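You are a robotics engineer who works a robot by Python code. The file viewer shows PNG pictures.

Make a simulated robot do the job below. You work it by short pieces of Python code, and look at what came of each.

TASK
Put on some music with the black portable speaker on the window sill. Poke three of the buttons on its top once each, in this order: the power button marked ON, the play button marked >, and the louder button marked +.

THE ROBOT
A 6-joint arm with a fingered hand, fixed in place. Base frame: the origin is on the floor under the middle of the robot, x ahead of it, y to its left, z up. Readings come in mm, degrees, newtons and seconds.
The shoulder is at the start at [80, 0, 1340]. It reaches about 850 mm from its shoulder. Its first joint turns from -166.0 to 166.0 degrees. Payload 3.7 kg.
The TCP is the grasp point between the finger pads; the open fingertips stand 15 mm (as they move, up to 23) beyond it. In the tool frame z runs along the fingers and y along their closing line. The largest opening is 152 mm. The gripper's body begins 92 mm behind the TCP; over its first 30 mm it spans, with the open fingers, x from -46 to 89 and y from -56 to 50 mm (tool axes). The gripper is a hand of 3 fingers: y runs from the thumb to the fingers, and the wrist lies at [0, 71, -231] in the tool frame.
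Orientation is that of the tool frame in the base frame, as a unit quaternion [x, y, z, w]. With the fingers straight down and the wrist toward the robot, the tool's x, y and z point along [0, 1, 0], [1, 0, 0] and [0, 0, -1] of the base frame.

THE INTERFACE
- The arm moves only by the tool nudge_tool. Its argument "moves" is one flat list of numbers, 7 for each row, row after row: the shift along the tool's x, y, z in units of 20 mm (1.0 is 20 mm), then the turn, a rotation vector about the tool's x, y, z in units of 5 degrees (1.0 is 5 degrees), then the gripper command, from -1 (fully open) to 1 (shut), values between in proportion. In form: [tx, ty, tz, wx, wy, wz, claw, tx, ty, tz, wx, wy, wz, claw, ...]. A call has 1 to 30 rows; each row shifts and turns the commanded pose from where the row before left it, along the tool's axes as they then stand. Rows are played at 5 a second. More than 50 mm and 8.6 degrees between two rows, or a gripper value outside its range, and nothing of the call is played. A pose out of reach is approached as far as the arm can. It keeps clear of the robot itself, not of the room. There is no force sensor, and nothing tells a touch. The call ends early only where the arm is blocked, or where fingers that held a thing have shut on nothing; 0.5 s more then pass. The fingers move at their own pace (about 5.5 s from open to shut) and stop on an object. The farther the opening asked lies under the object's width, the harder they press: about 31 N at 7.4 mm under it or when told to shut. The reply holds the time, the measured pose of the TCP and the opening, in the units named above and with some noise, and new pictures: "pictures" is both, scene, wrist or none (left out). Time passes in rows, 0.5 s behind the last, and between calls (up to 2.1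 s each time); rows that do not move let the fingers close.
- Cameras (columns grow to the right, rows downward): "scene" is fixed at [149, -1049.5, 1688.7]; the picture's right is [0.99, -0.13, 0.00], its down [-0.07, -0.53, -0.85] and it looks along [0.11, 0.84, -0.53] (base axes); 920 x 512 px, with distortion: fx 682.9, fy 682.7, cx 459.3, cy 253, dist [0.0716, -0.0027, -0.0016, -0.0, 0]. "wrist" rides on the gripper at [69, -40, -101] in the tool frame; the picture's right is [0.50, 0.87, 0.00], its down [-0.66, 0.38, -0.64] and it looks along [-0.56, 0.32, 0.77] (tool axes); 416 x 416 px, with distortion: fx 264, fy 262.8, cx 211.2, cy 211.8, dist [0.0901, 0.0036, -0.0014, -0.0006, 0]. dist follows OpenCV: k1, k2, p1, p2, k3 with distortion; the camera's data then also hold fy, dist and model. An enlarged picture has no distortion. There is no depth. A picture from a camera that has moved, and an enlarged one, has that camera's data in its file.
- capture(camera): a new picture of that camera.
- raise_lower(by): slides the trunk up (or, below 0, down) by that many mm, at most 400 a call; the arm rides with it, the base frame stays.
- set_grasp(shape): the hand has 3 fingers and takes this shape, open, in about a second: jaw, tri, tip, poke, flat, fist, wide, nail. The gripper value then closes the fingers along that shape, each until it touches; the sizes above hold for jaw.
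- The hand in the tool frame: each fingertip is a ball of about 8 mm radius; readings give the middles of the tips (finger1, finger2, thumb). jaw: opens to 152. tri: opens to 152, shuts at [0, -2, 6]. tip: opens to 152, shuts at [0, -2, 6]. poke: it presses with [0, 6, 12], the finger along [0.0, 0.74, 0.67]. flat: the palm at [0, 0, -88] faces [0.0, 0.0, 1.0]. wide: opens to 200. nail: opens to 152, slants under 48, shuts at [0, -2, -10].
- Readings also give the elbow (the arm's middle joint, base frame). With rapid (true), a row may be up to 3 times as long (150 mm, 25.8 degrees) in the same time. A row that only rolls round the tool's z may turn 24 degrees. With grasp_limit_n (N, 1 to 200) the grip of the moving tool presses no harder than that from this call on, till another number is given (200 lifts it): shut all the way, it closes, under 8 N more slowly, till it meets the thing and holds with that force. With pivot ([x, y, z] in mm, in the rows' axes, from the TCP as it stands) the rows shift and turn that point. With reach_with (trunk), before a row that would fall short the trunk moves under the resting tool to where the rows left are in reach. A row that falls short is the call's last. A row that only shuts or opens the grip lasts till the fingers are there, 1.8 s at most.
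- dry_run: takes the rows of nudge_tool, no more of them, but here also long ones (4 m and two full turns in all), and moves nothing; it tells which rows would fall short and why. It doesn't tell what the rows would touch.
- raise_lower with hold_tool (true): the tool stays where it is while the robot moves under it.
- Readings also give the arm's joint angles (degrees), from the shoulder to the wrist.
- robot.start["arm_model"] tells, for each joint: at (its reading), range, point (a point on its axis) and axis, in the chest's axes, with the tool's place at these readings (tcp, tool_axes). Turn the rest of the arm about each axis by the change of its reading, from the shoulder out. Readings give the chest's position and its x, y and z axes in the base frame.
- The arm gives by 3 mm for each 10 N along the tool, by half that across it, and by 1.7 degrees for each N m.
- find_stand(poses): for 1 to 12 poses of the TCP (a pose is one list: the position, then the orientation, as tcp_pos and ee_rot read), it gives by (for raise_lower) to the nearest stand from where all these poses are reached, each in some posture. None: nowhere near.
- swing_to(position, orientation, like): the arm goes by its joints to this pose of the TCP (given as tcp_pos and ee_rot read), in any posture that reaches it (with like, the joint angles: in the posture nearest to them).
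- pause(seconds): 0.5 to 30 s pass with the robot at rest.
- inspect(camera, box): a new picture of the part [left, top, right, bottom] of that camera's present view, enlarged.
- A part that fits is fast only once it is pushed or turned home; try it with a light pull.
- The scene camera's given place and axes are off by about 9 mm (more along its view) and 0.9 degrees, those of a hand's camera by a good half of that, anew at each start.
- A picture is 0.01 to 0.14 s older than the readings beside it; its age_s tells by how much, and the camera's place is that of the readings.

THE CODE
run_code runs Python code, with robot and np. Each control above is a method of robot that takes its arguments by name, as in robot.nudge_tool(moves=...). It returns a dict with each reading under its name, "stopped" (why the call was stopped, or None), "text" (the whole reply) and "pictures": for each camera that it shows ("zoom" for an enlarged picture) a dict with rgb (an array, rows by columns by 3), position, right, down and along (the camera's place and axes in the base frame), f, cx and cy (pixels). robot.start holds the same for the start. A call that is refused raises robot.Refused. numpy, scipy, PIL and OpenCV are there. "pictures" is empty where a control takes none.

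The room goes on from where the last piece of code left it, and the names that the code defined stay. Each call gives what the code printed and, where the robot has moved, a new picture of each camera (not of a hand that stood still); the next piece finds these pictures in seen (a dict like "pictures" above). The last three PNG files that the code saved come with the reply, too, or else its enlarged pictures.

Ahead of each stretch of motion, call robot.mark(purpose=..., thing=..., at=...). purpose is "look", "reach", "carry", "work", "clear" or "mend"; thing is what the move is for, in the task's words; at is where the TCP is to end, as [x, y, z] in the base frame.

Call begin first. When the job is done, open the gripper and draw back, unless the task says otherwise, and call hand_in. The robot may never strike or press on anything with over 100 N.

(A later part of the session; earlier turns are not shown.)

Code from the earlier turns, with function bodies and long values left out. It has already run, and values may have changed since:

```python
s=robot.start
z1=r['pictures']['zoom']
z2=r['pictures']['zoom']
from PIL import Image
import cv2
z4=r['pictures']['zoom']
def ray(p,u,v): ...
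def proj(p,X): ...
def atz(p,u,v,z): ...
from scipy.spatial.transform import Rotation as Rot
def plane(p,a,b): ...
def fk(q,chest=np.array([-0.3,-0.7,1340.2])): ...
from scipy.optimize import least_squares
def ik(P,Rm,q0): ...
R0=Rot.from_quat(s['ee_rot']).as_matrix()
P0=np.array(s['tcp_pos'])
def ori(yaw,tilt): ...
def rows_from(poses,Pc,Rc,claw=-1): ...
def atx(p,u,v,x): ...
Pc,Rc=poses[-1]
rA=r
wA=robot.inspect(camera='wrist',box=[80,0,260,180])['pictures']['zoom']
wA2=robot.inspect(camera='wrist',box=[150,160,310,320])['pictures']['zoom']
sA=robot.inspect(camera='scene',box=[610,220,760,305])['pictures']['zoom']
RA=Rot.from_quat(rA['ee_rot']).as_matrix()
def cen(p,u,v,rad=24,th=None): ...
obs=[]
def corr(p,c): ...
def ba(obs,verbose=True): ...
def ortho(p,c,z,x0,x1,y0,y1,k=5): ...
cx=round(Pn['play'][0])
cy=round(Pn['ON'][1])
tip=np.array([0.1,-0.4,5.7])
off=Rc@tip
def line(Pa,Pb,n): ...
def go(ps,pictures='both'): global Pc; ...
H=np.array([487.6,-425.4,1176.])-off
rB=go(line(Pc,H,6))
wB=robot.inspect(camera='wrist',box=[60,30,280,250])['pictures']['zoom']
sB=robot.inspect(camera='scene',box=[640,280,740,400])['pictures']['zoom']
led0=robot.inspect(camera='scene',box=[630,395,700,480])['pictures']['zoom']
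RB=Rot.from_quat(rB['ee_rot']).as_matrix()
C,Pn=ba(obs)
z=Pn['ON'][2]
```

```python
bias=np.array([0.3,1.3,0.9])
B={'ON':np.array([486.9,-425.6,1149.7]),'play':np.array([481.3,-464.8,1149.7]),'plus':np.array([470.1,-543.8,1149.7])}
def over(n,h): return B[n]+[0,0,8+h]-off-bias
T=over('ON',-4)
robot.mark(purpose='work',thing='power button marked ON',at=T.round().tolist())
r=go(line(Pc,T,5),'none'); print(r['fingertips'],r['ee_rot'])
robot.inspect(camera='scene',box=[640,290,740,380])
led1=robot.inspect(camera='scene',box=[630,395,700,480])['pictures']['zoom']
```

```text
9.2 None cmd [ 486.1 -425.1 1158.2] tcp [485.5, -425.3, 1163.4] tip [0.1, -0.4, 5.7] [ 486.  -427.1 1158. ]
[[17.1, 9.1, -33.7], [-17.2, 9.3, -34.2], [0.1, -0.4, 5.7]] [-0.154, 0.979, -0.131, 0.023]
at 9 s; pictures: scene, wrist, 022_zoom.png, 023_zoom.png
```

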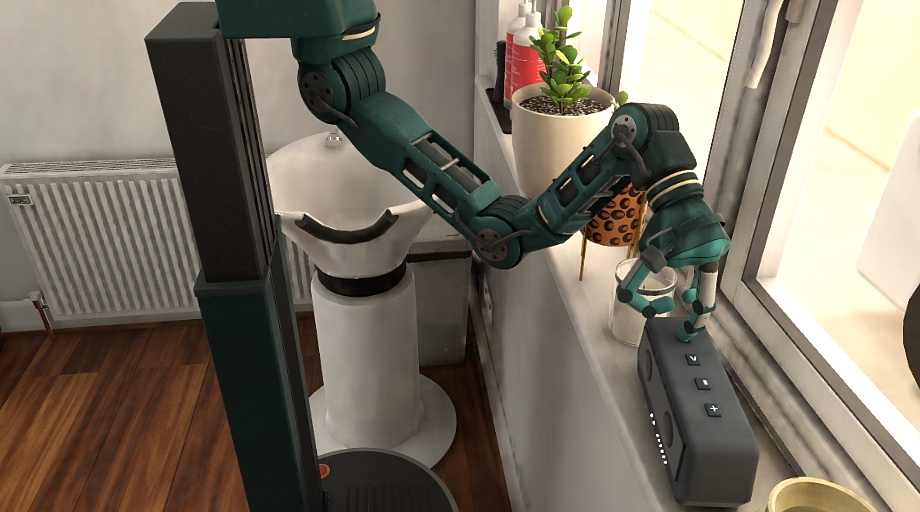

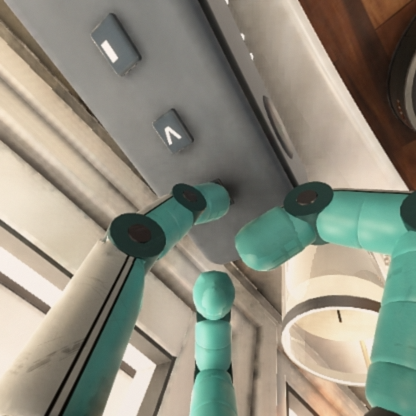

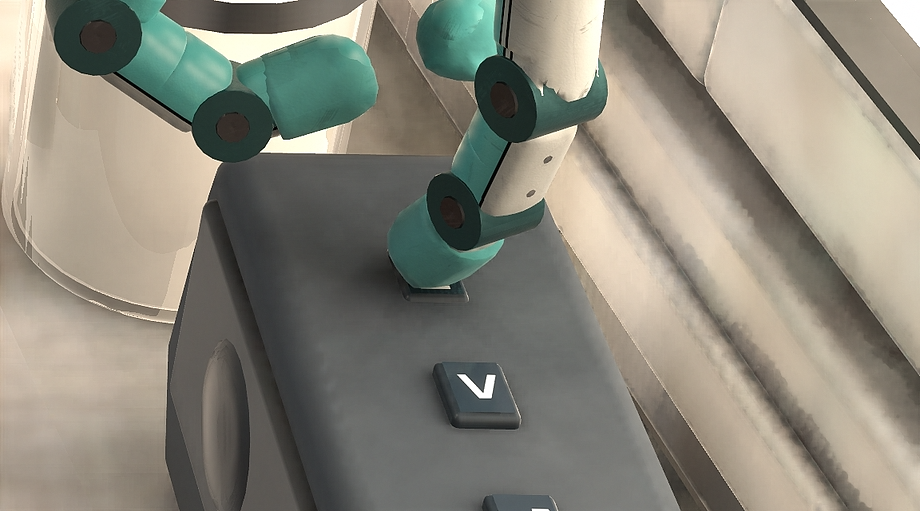

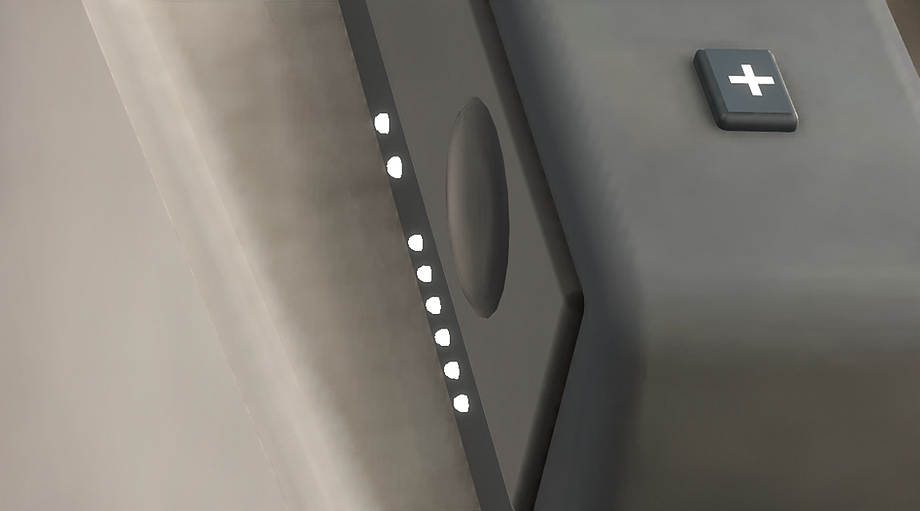

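```python
sC=robot.inspect(camera='scene',box=[660,315,715,375])['pictures']['zoom']
wC=robot.inspect(camera='wrist',box=[180,160,260,240])['pictures']['zoom']
im=np.vstack([ortho(p,C[c],z,470,500,-480,-405,k=12) for p,c in [(z2,'s'),(sC,'s')]])
Image.fromarray(im).save('o.png')
Image.fromarray(wC['rgb']).resize((832,832)).save('w.png')
d=np.abs(led1['rgb'].astype(int)-led0['rgb']);print(d.max(),[ (led0['rgb'][v,u],led1['rgb'][v,u]) for u,v in [(382,123),(394,167),(416,242),(461,403)]])
```

```text
92 [(array([255, 254, 254], dtype=uint8), array([255, 255, 255], dtype=uint8)), (array([255, 255, 255], dtype=uint8), array([255, 255, 255], dtype=uint8)), (array([255, 255, 255], dtype=uint8), array([255, 255, 255], dtype=uint8)), (array([255, 255, 255], dtype=uint8), array([255, 255, 255], dtype=uint8))]
at 9 s; pictures: o.png, w.png
```

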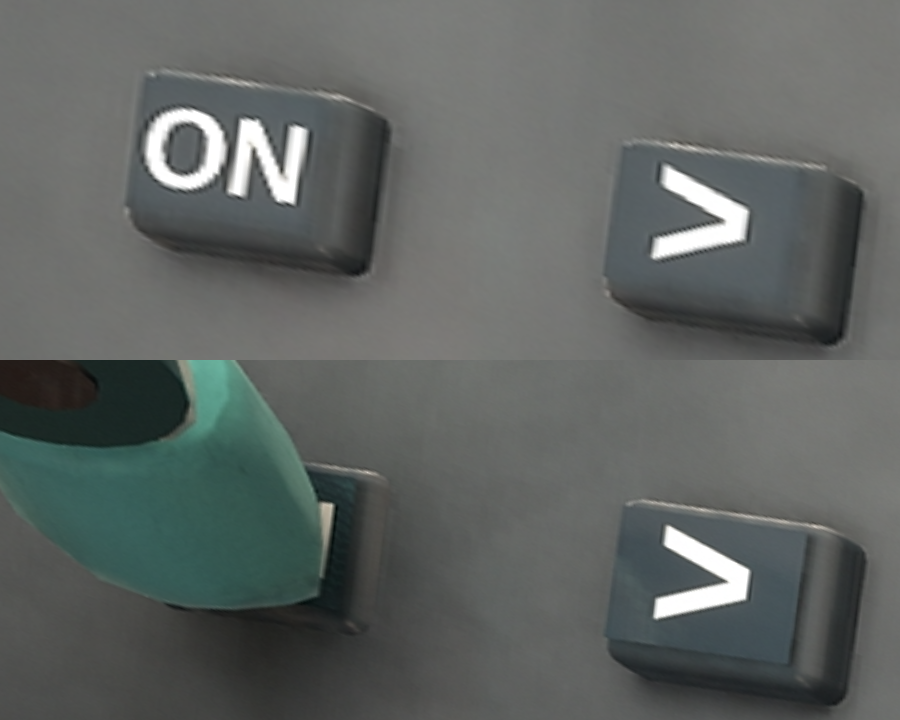

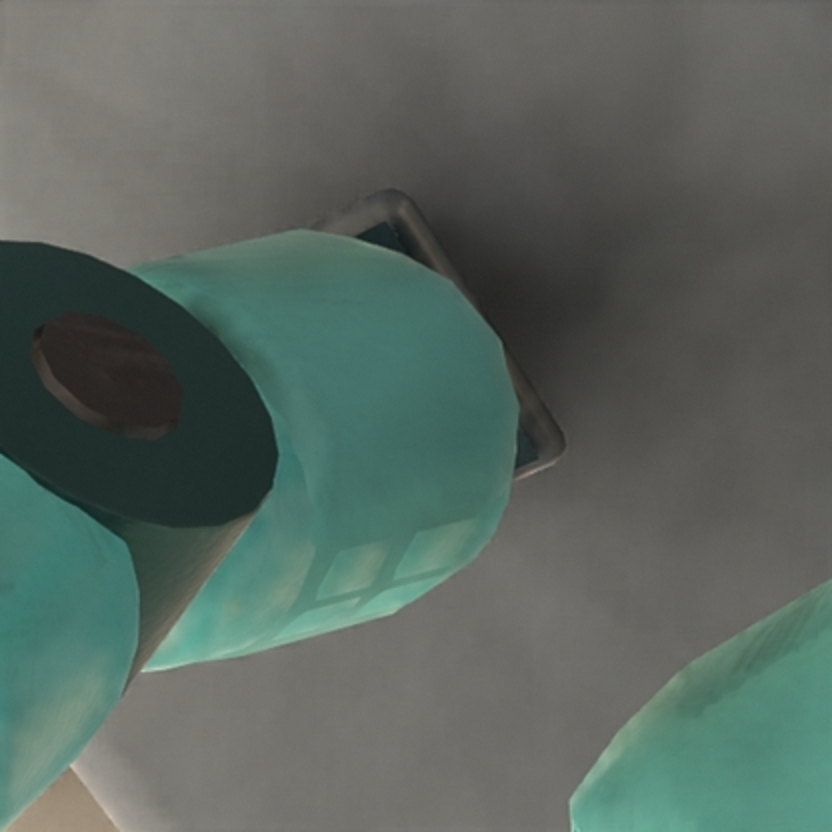

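```python
r=robot.inspect(camera='wrist',box=[210,0,280,70]); print(r['text'])
Image.fromarray(r['pictures']['zoom']['rgb']).resize((832,832)).save('w.png')
```

```text
6.13 times; it has an f, cx and cy of its own
at 9 s; pictures: w.png
```

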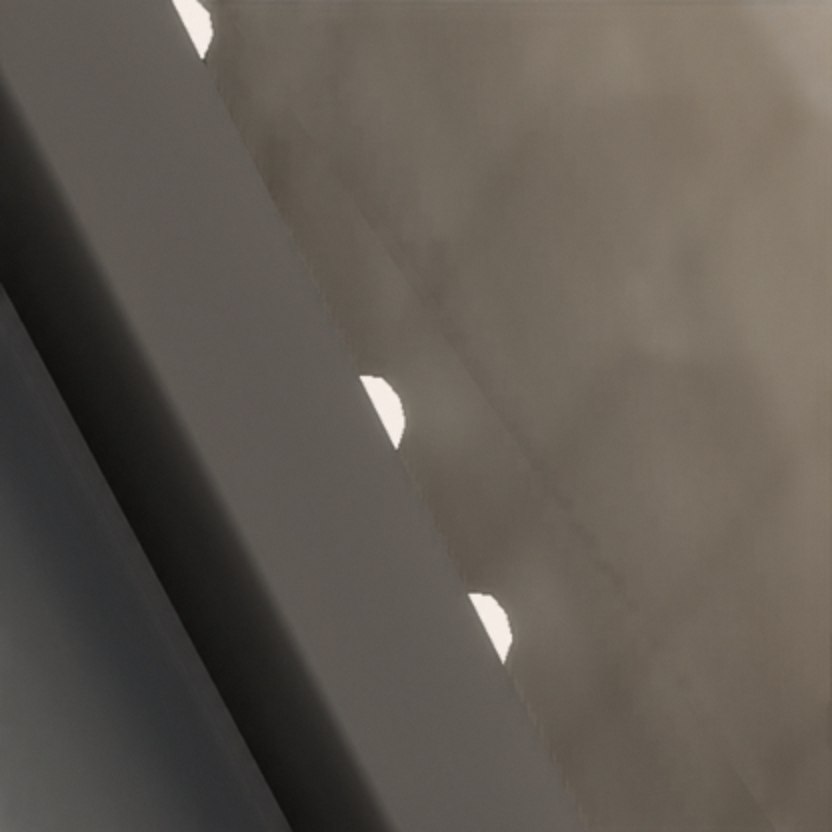

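```python
T=over('ON',-6)
robot.mark(purpose='work',thing='power button marked ON',at=T.round().tolist())
r=go([(T,Rc)],'none'); print(r['fingertips'],r['ee_rot'])
sD=robot.inspect(camera='scene',box=[660,315,715,375])['pictures']['zoom']
led2=robot.inspect(camera='scene',box=[630,395,700,480])['pictures']['zoom']
Image.fromarray(np.vstack([ortho(p,C['s'],z,474,498,-480,-405,k=12) for p in (z2,sC,sD)])).save('o.png')
Image.fromarray(led2['rgb']).save('l.png')
```

```text
9.6 None cmd [ 486.1 -425.1 1156.2] tcp [485.5, -425.5, 1163.2] tip [0.1, -0.4, 5.7] [ 486.  -427.3 1157.8]
[[17.1, 9.1, -33.7], [-17.2, 9.3, -34.2], [0.1, -0.4, 5.7]] [-0.153, 0.979, -0.132, 0.024]
at 10 s; pictures: scene, wrist, o.png, l.png
```

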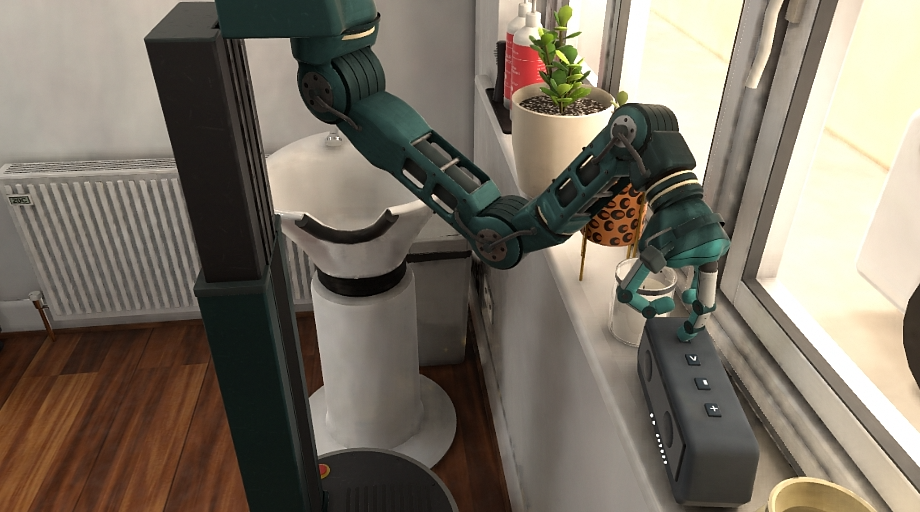

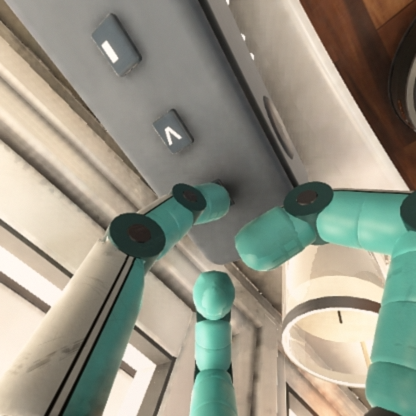

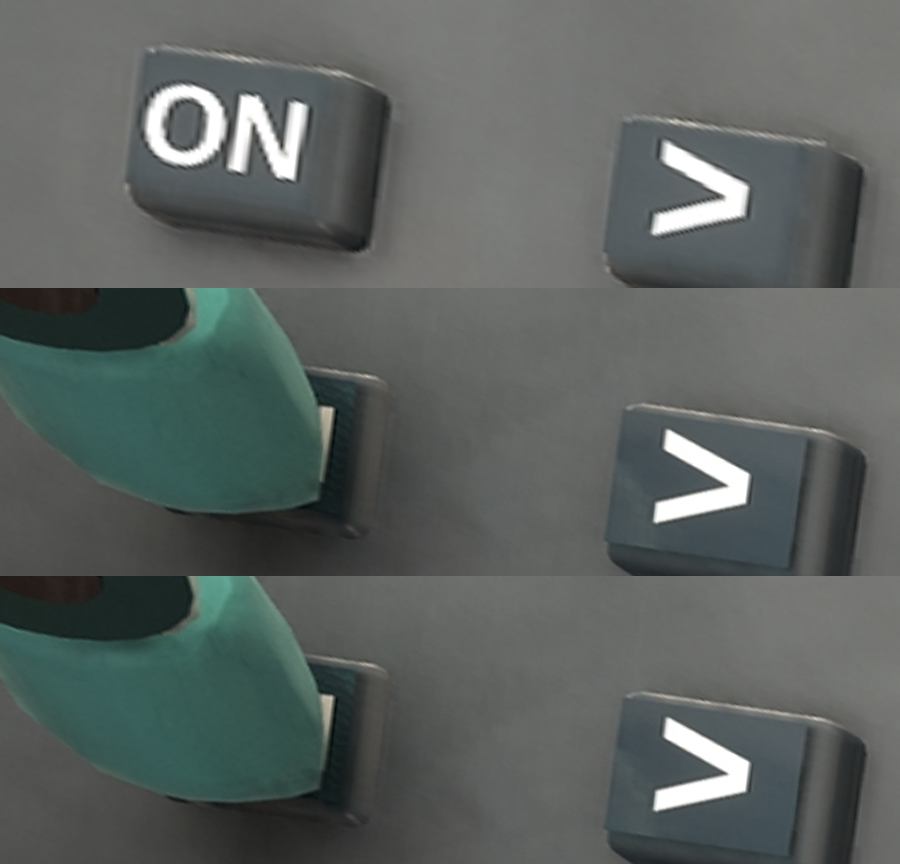

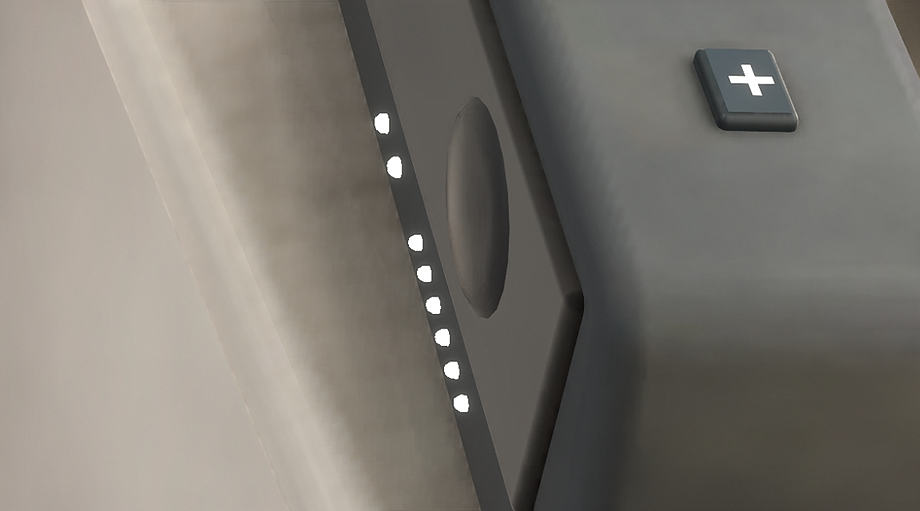

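```python
B['play']+=[0.3,1.3,0]; B['plus']+=[0.3,1.3,0]
def hop(a,b,n):
    ps=[over(a,2),over(a,13)]
    for i in range(1,n+1):
        t=i/n; u=0.5-0.5*np.cos(np.pi*t); h=18+9*np.sin(np.pi*t)
        ps.append(over(a,h)*(1-u)+over(b,h)*u)
    ps+=[over(b,h) for h in (11,5,0,-3,-4)]
    return [(p,Rc) for p in ps]
robot.mark(purpose='work',thing='play button marked >',at=over('play',-4).round().tolist())
r=go(hop('ON','play',4),'none')
sE=robot.inspect(camera='scene',box=[660,322,730,395])['pictures']['zoom']
led3=robot.inspect(camera='scene',box=[630,395,700,480])['pictures']['zoom']
Image.fromarray(sE['rgb']).save('e.png')
Image.fromarray(np.vstack([ortho(p,C['s'],z,464,498,-520,-405,k=8) for p in (z2,sE)])).save('o.png')
Image.fromarray(led3['rgb']).save('l.png')
```

```text
12.0 None cmd [ 480.8 -463.  1158.2] tcp [480.8, -462.5, 1162.2] tip [0.1, -0.4, 5.7] [ 481.3 -464.3 1156.8]
at 12 s; pictures: scene, wrist, e.png, o.png, l.png
```

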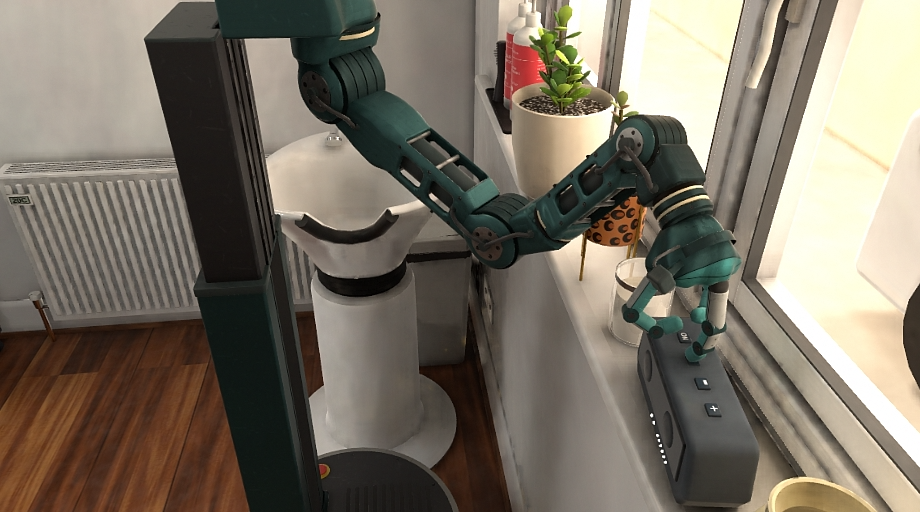

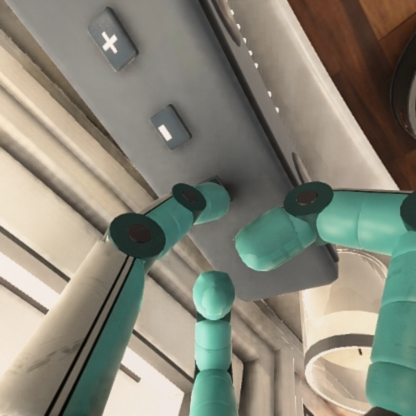

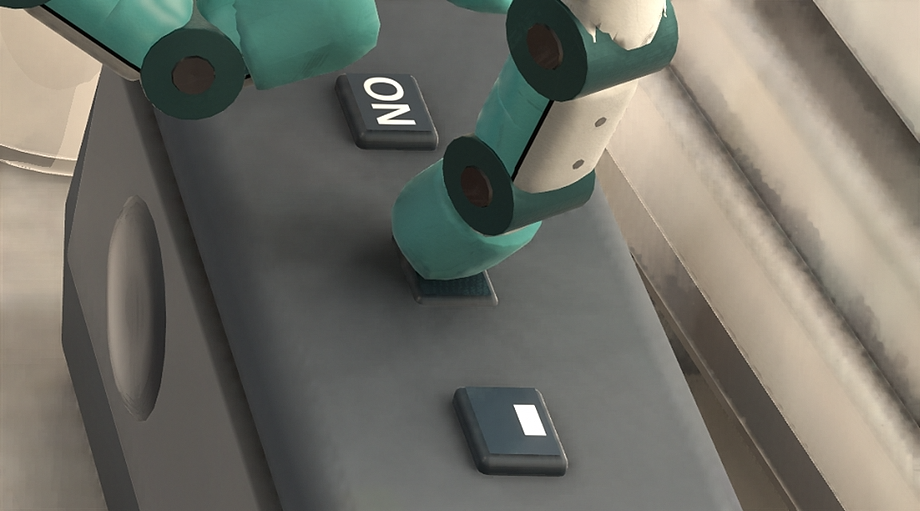

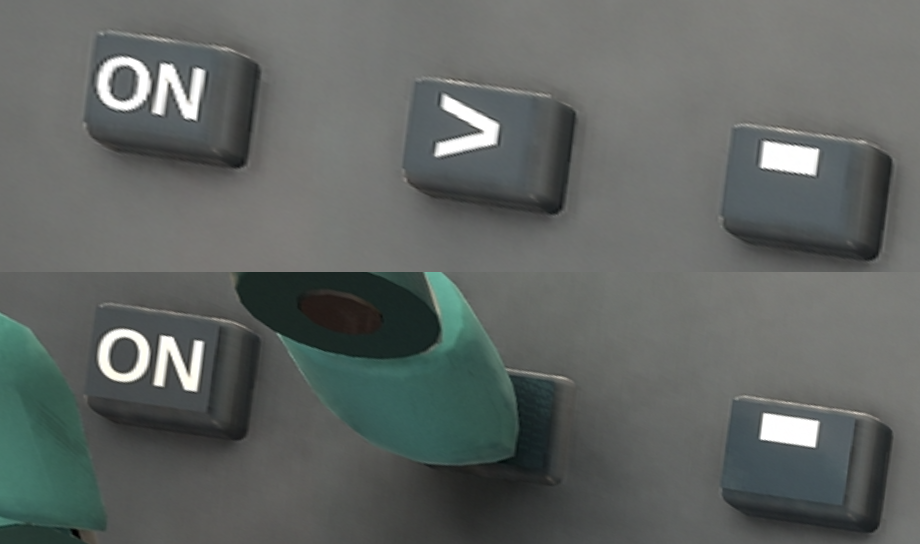

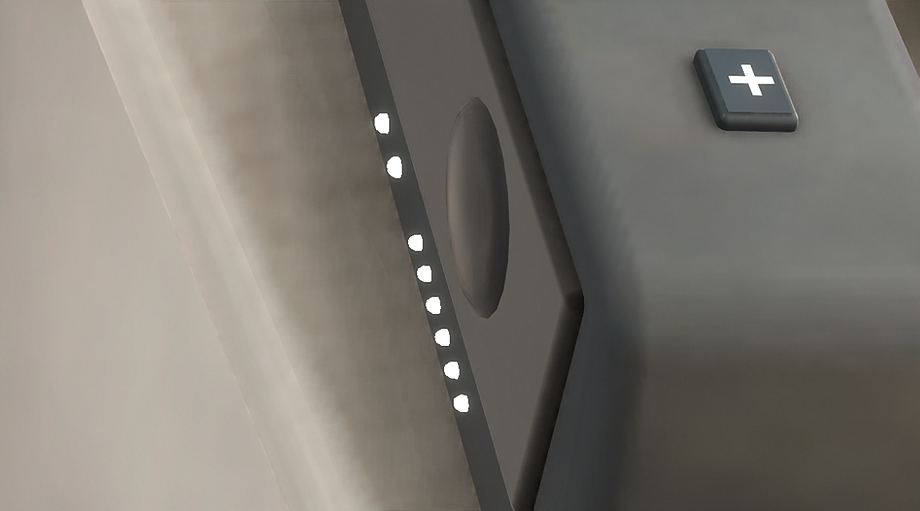

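```python
print(proj(corr(seen['wrist'],C['w']),Pn['plus']), cen(seen['wrist'],110,43,14,170))
B['plus']+=[0,-0.8,-0.5]
robot.mark(purpose='work',thing='louder button marked +',at=over('plus',-4).round().tolist())
r=go(hop('play','plus',6),'none')
sF=robot.inspect(camera='scene',box=[675,360,745,433])['pictures']['zoom']
Image.fromarray(sF['rgb']).save('e.png')
Image.fromarray(np.vstack([ortho(p,C['s'],z,454,490,-565,-480,k=10) for p in (z2,sF)])).save('o.png')
```

```text
[112.86201729  40.37740363] (np.float64(109.18331381109573), np.float64(42.09179001171334))
14.7 None cmd [ 469.6 -542.8 1157.7] tcp [469.2, -542.2, 1162.5] tip [0.1, -0.4, 5.7] [ 469.7 -544.  1157.1]
at 15 s; pictures: scene, wrist, e.png, o.png
```

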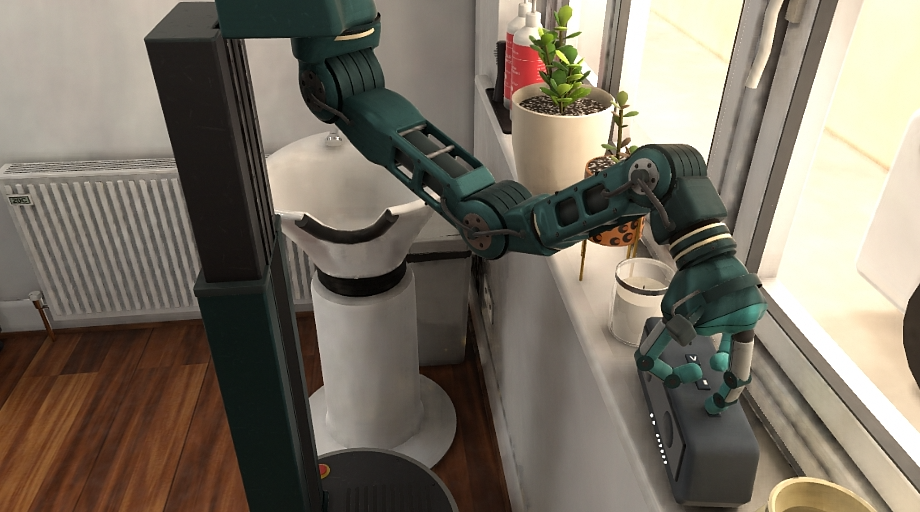

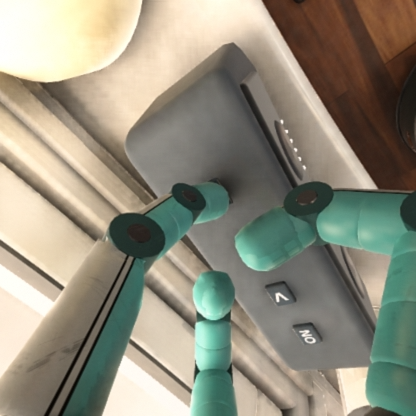

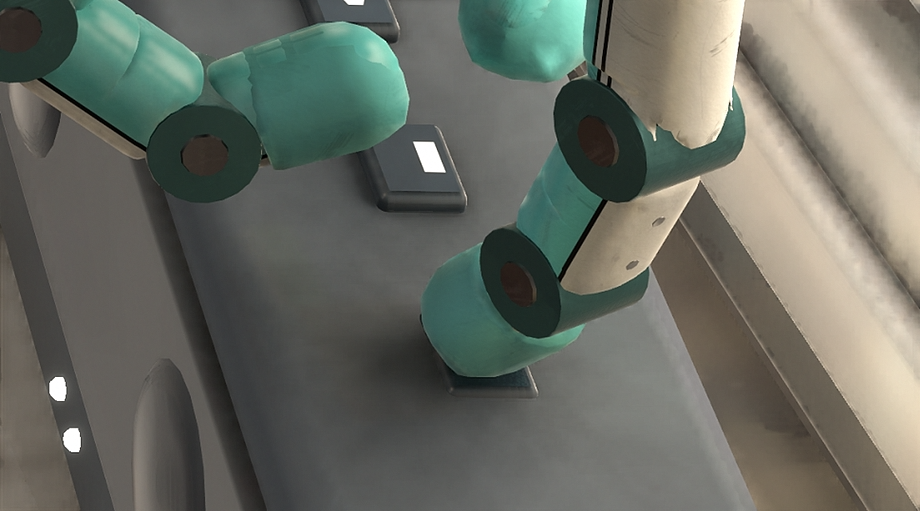

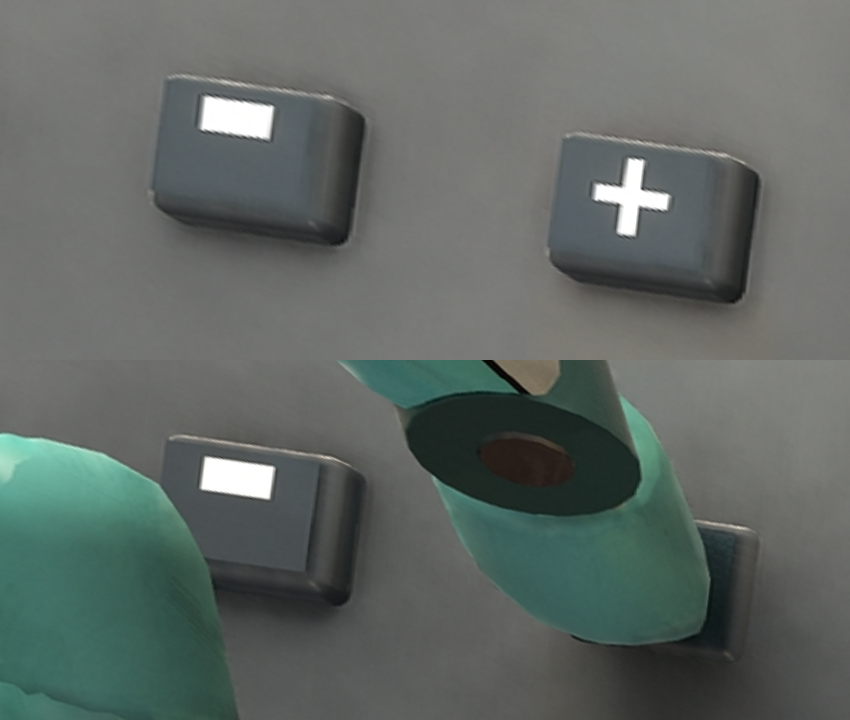

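```python
E=np.array([370,-500,1290.])
robot.mark(purpose='clear',thing='speaker',at=E.tolist())
a=Pc.copy(); b=a+[0,0,70]; c=a+[-20,8,120]
ps=[]
for i in range(1,11):
    u=0.5-0.5*np.cos(np.pi*i/10); ps.append(((1-u)**3*a+3*u*(1-u)**2*b+3*u*u*(1-u)*c+u**3*E,Rc))
r=go(ps,'none')
print(robot.set_grasp(shape='jaw')['text'])
zf=robot.inspect(camera='scene',box=[620,300,800,512])['pictures']['zoom']
for uv in [(402,89),(424,142),(451,199),(471,262)]: print(np.round(cen(z1,*uv,13),1),np.round(cen(zf,*uv,13),1))
```

```text
17.0 None cmd [ 370. -500. 1290.] tcp [387.2, -506.5, 1288.0] tip [-0.1, 0.9, 6.3] [ 387.6 -507.2 1281.7]
time_s: 17.9
tcp_pos: [387.2, -506.5, 1288.1]
ee_rot: [-0.148, 0.981, -0.125, 0.025]
opening: 148.1
shape: jaw
fingertips: [[70.4, 41.3, 7.3], [-71.2, 40.8, 6.5], [-0.4, -82.3, 7.8]]
joint angles: [55.3, 71.6, 0.0, 85.6, -14.2, -103.3, -172.5]
elbow: [269.5, -276.0, 1266.4]
trunk travel left (down, up): [-700.0, 140.0]
chest position: [0.5, 0.2, 1339.9]
chest axes: [[1.0, 0.0, 0.0], [0.0, 1.0, 0.0002], [0.0, -0.0002, 1.0]]
[402.5  88.9] [402.4  88.9]
[423.5 140.5] [423.5 140.5]
[450.9 198.5] [450.9 198.5]
[471.  261.2] [470.7 261.2]
at 18 s; pictures: scene, wrist, 041_zoom.png
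```

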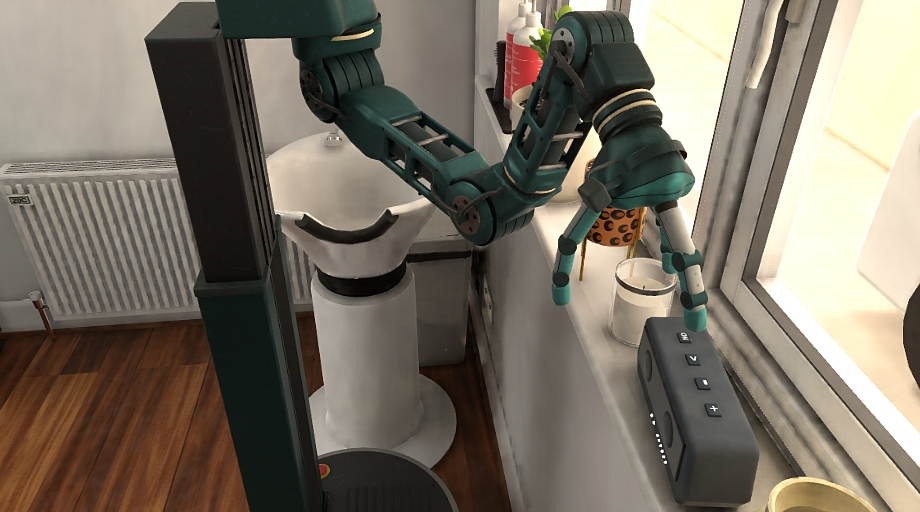

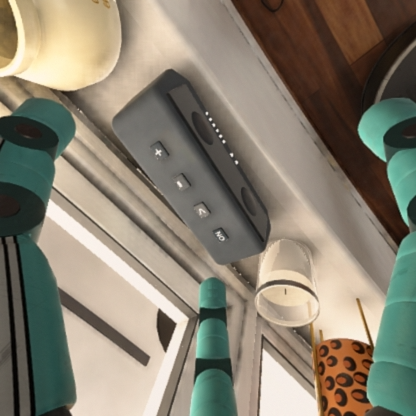

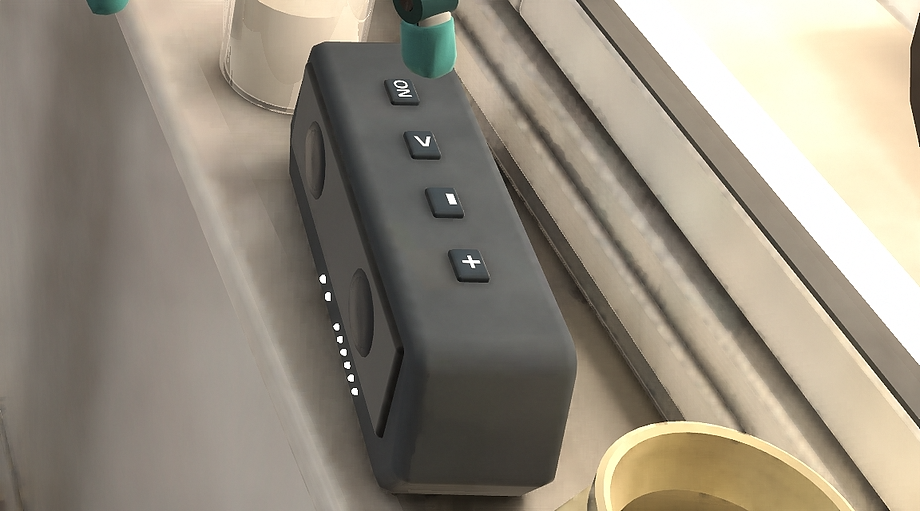

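Request:
hand_in()

```text
Handed in.
```

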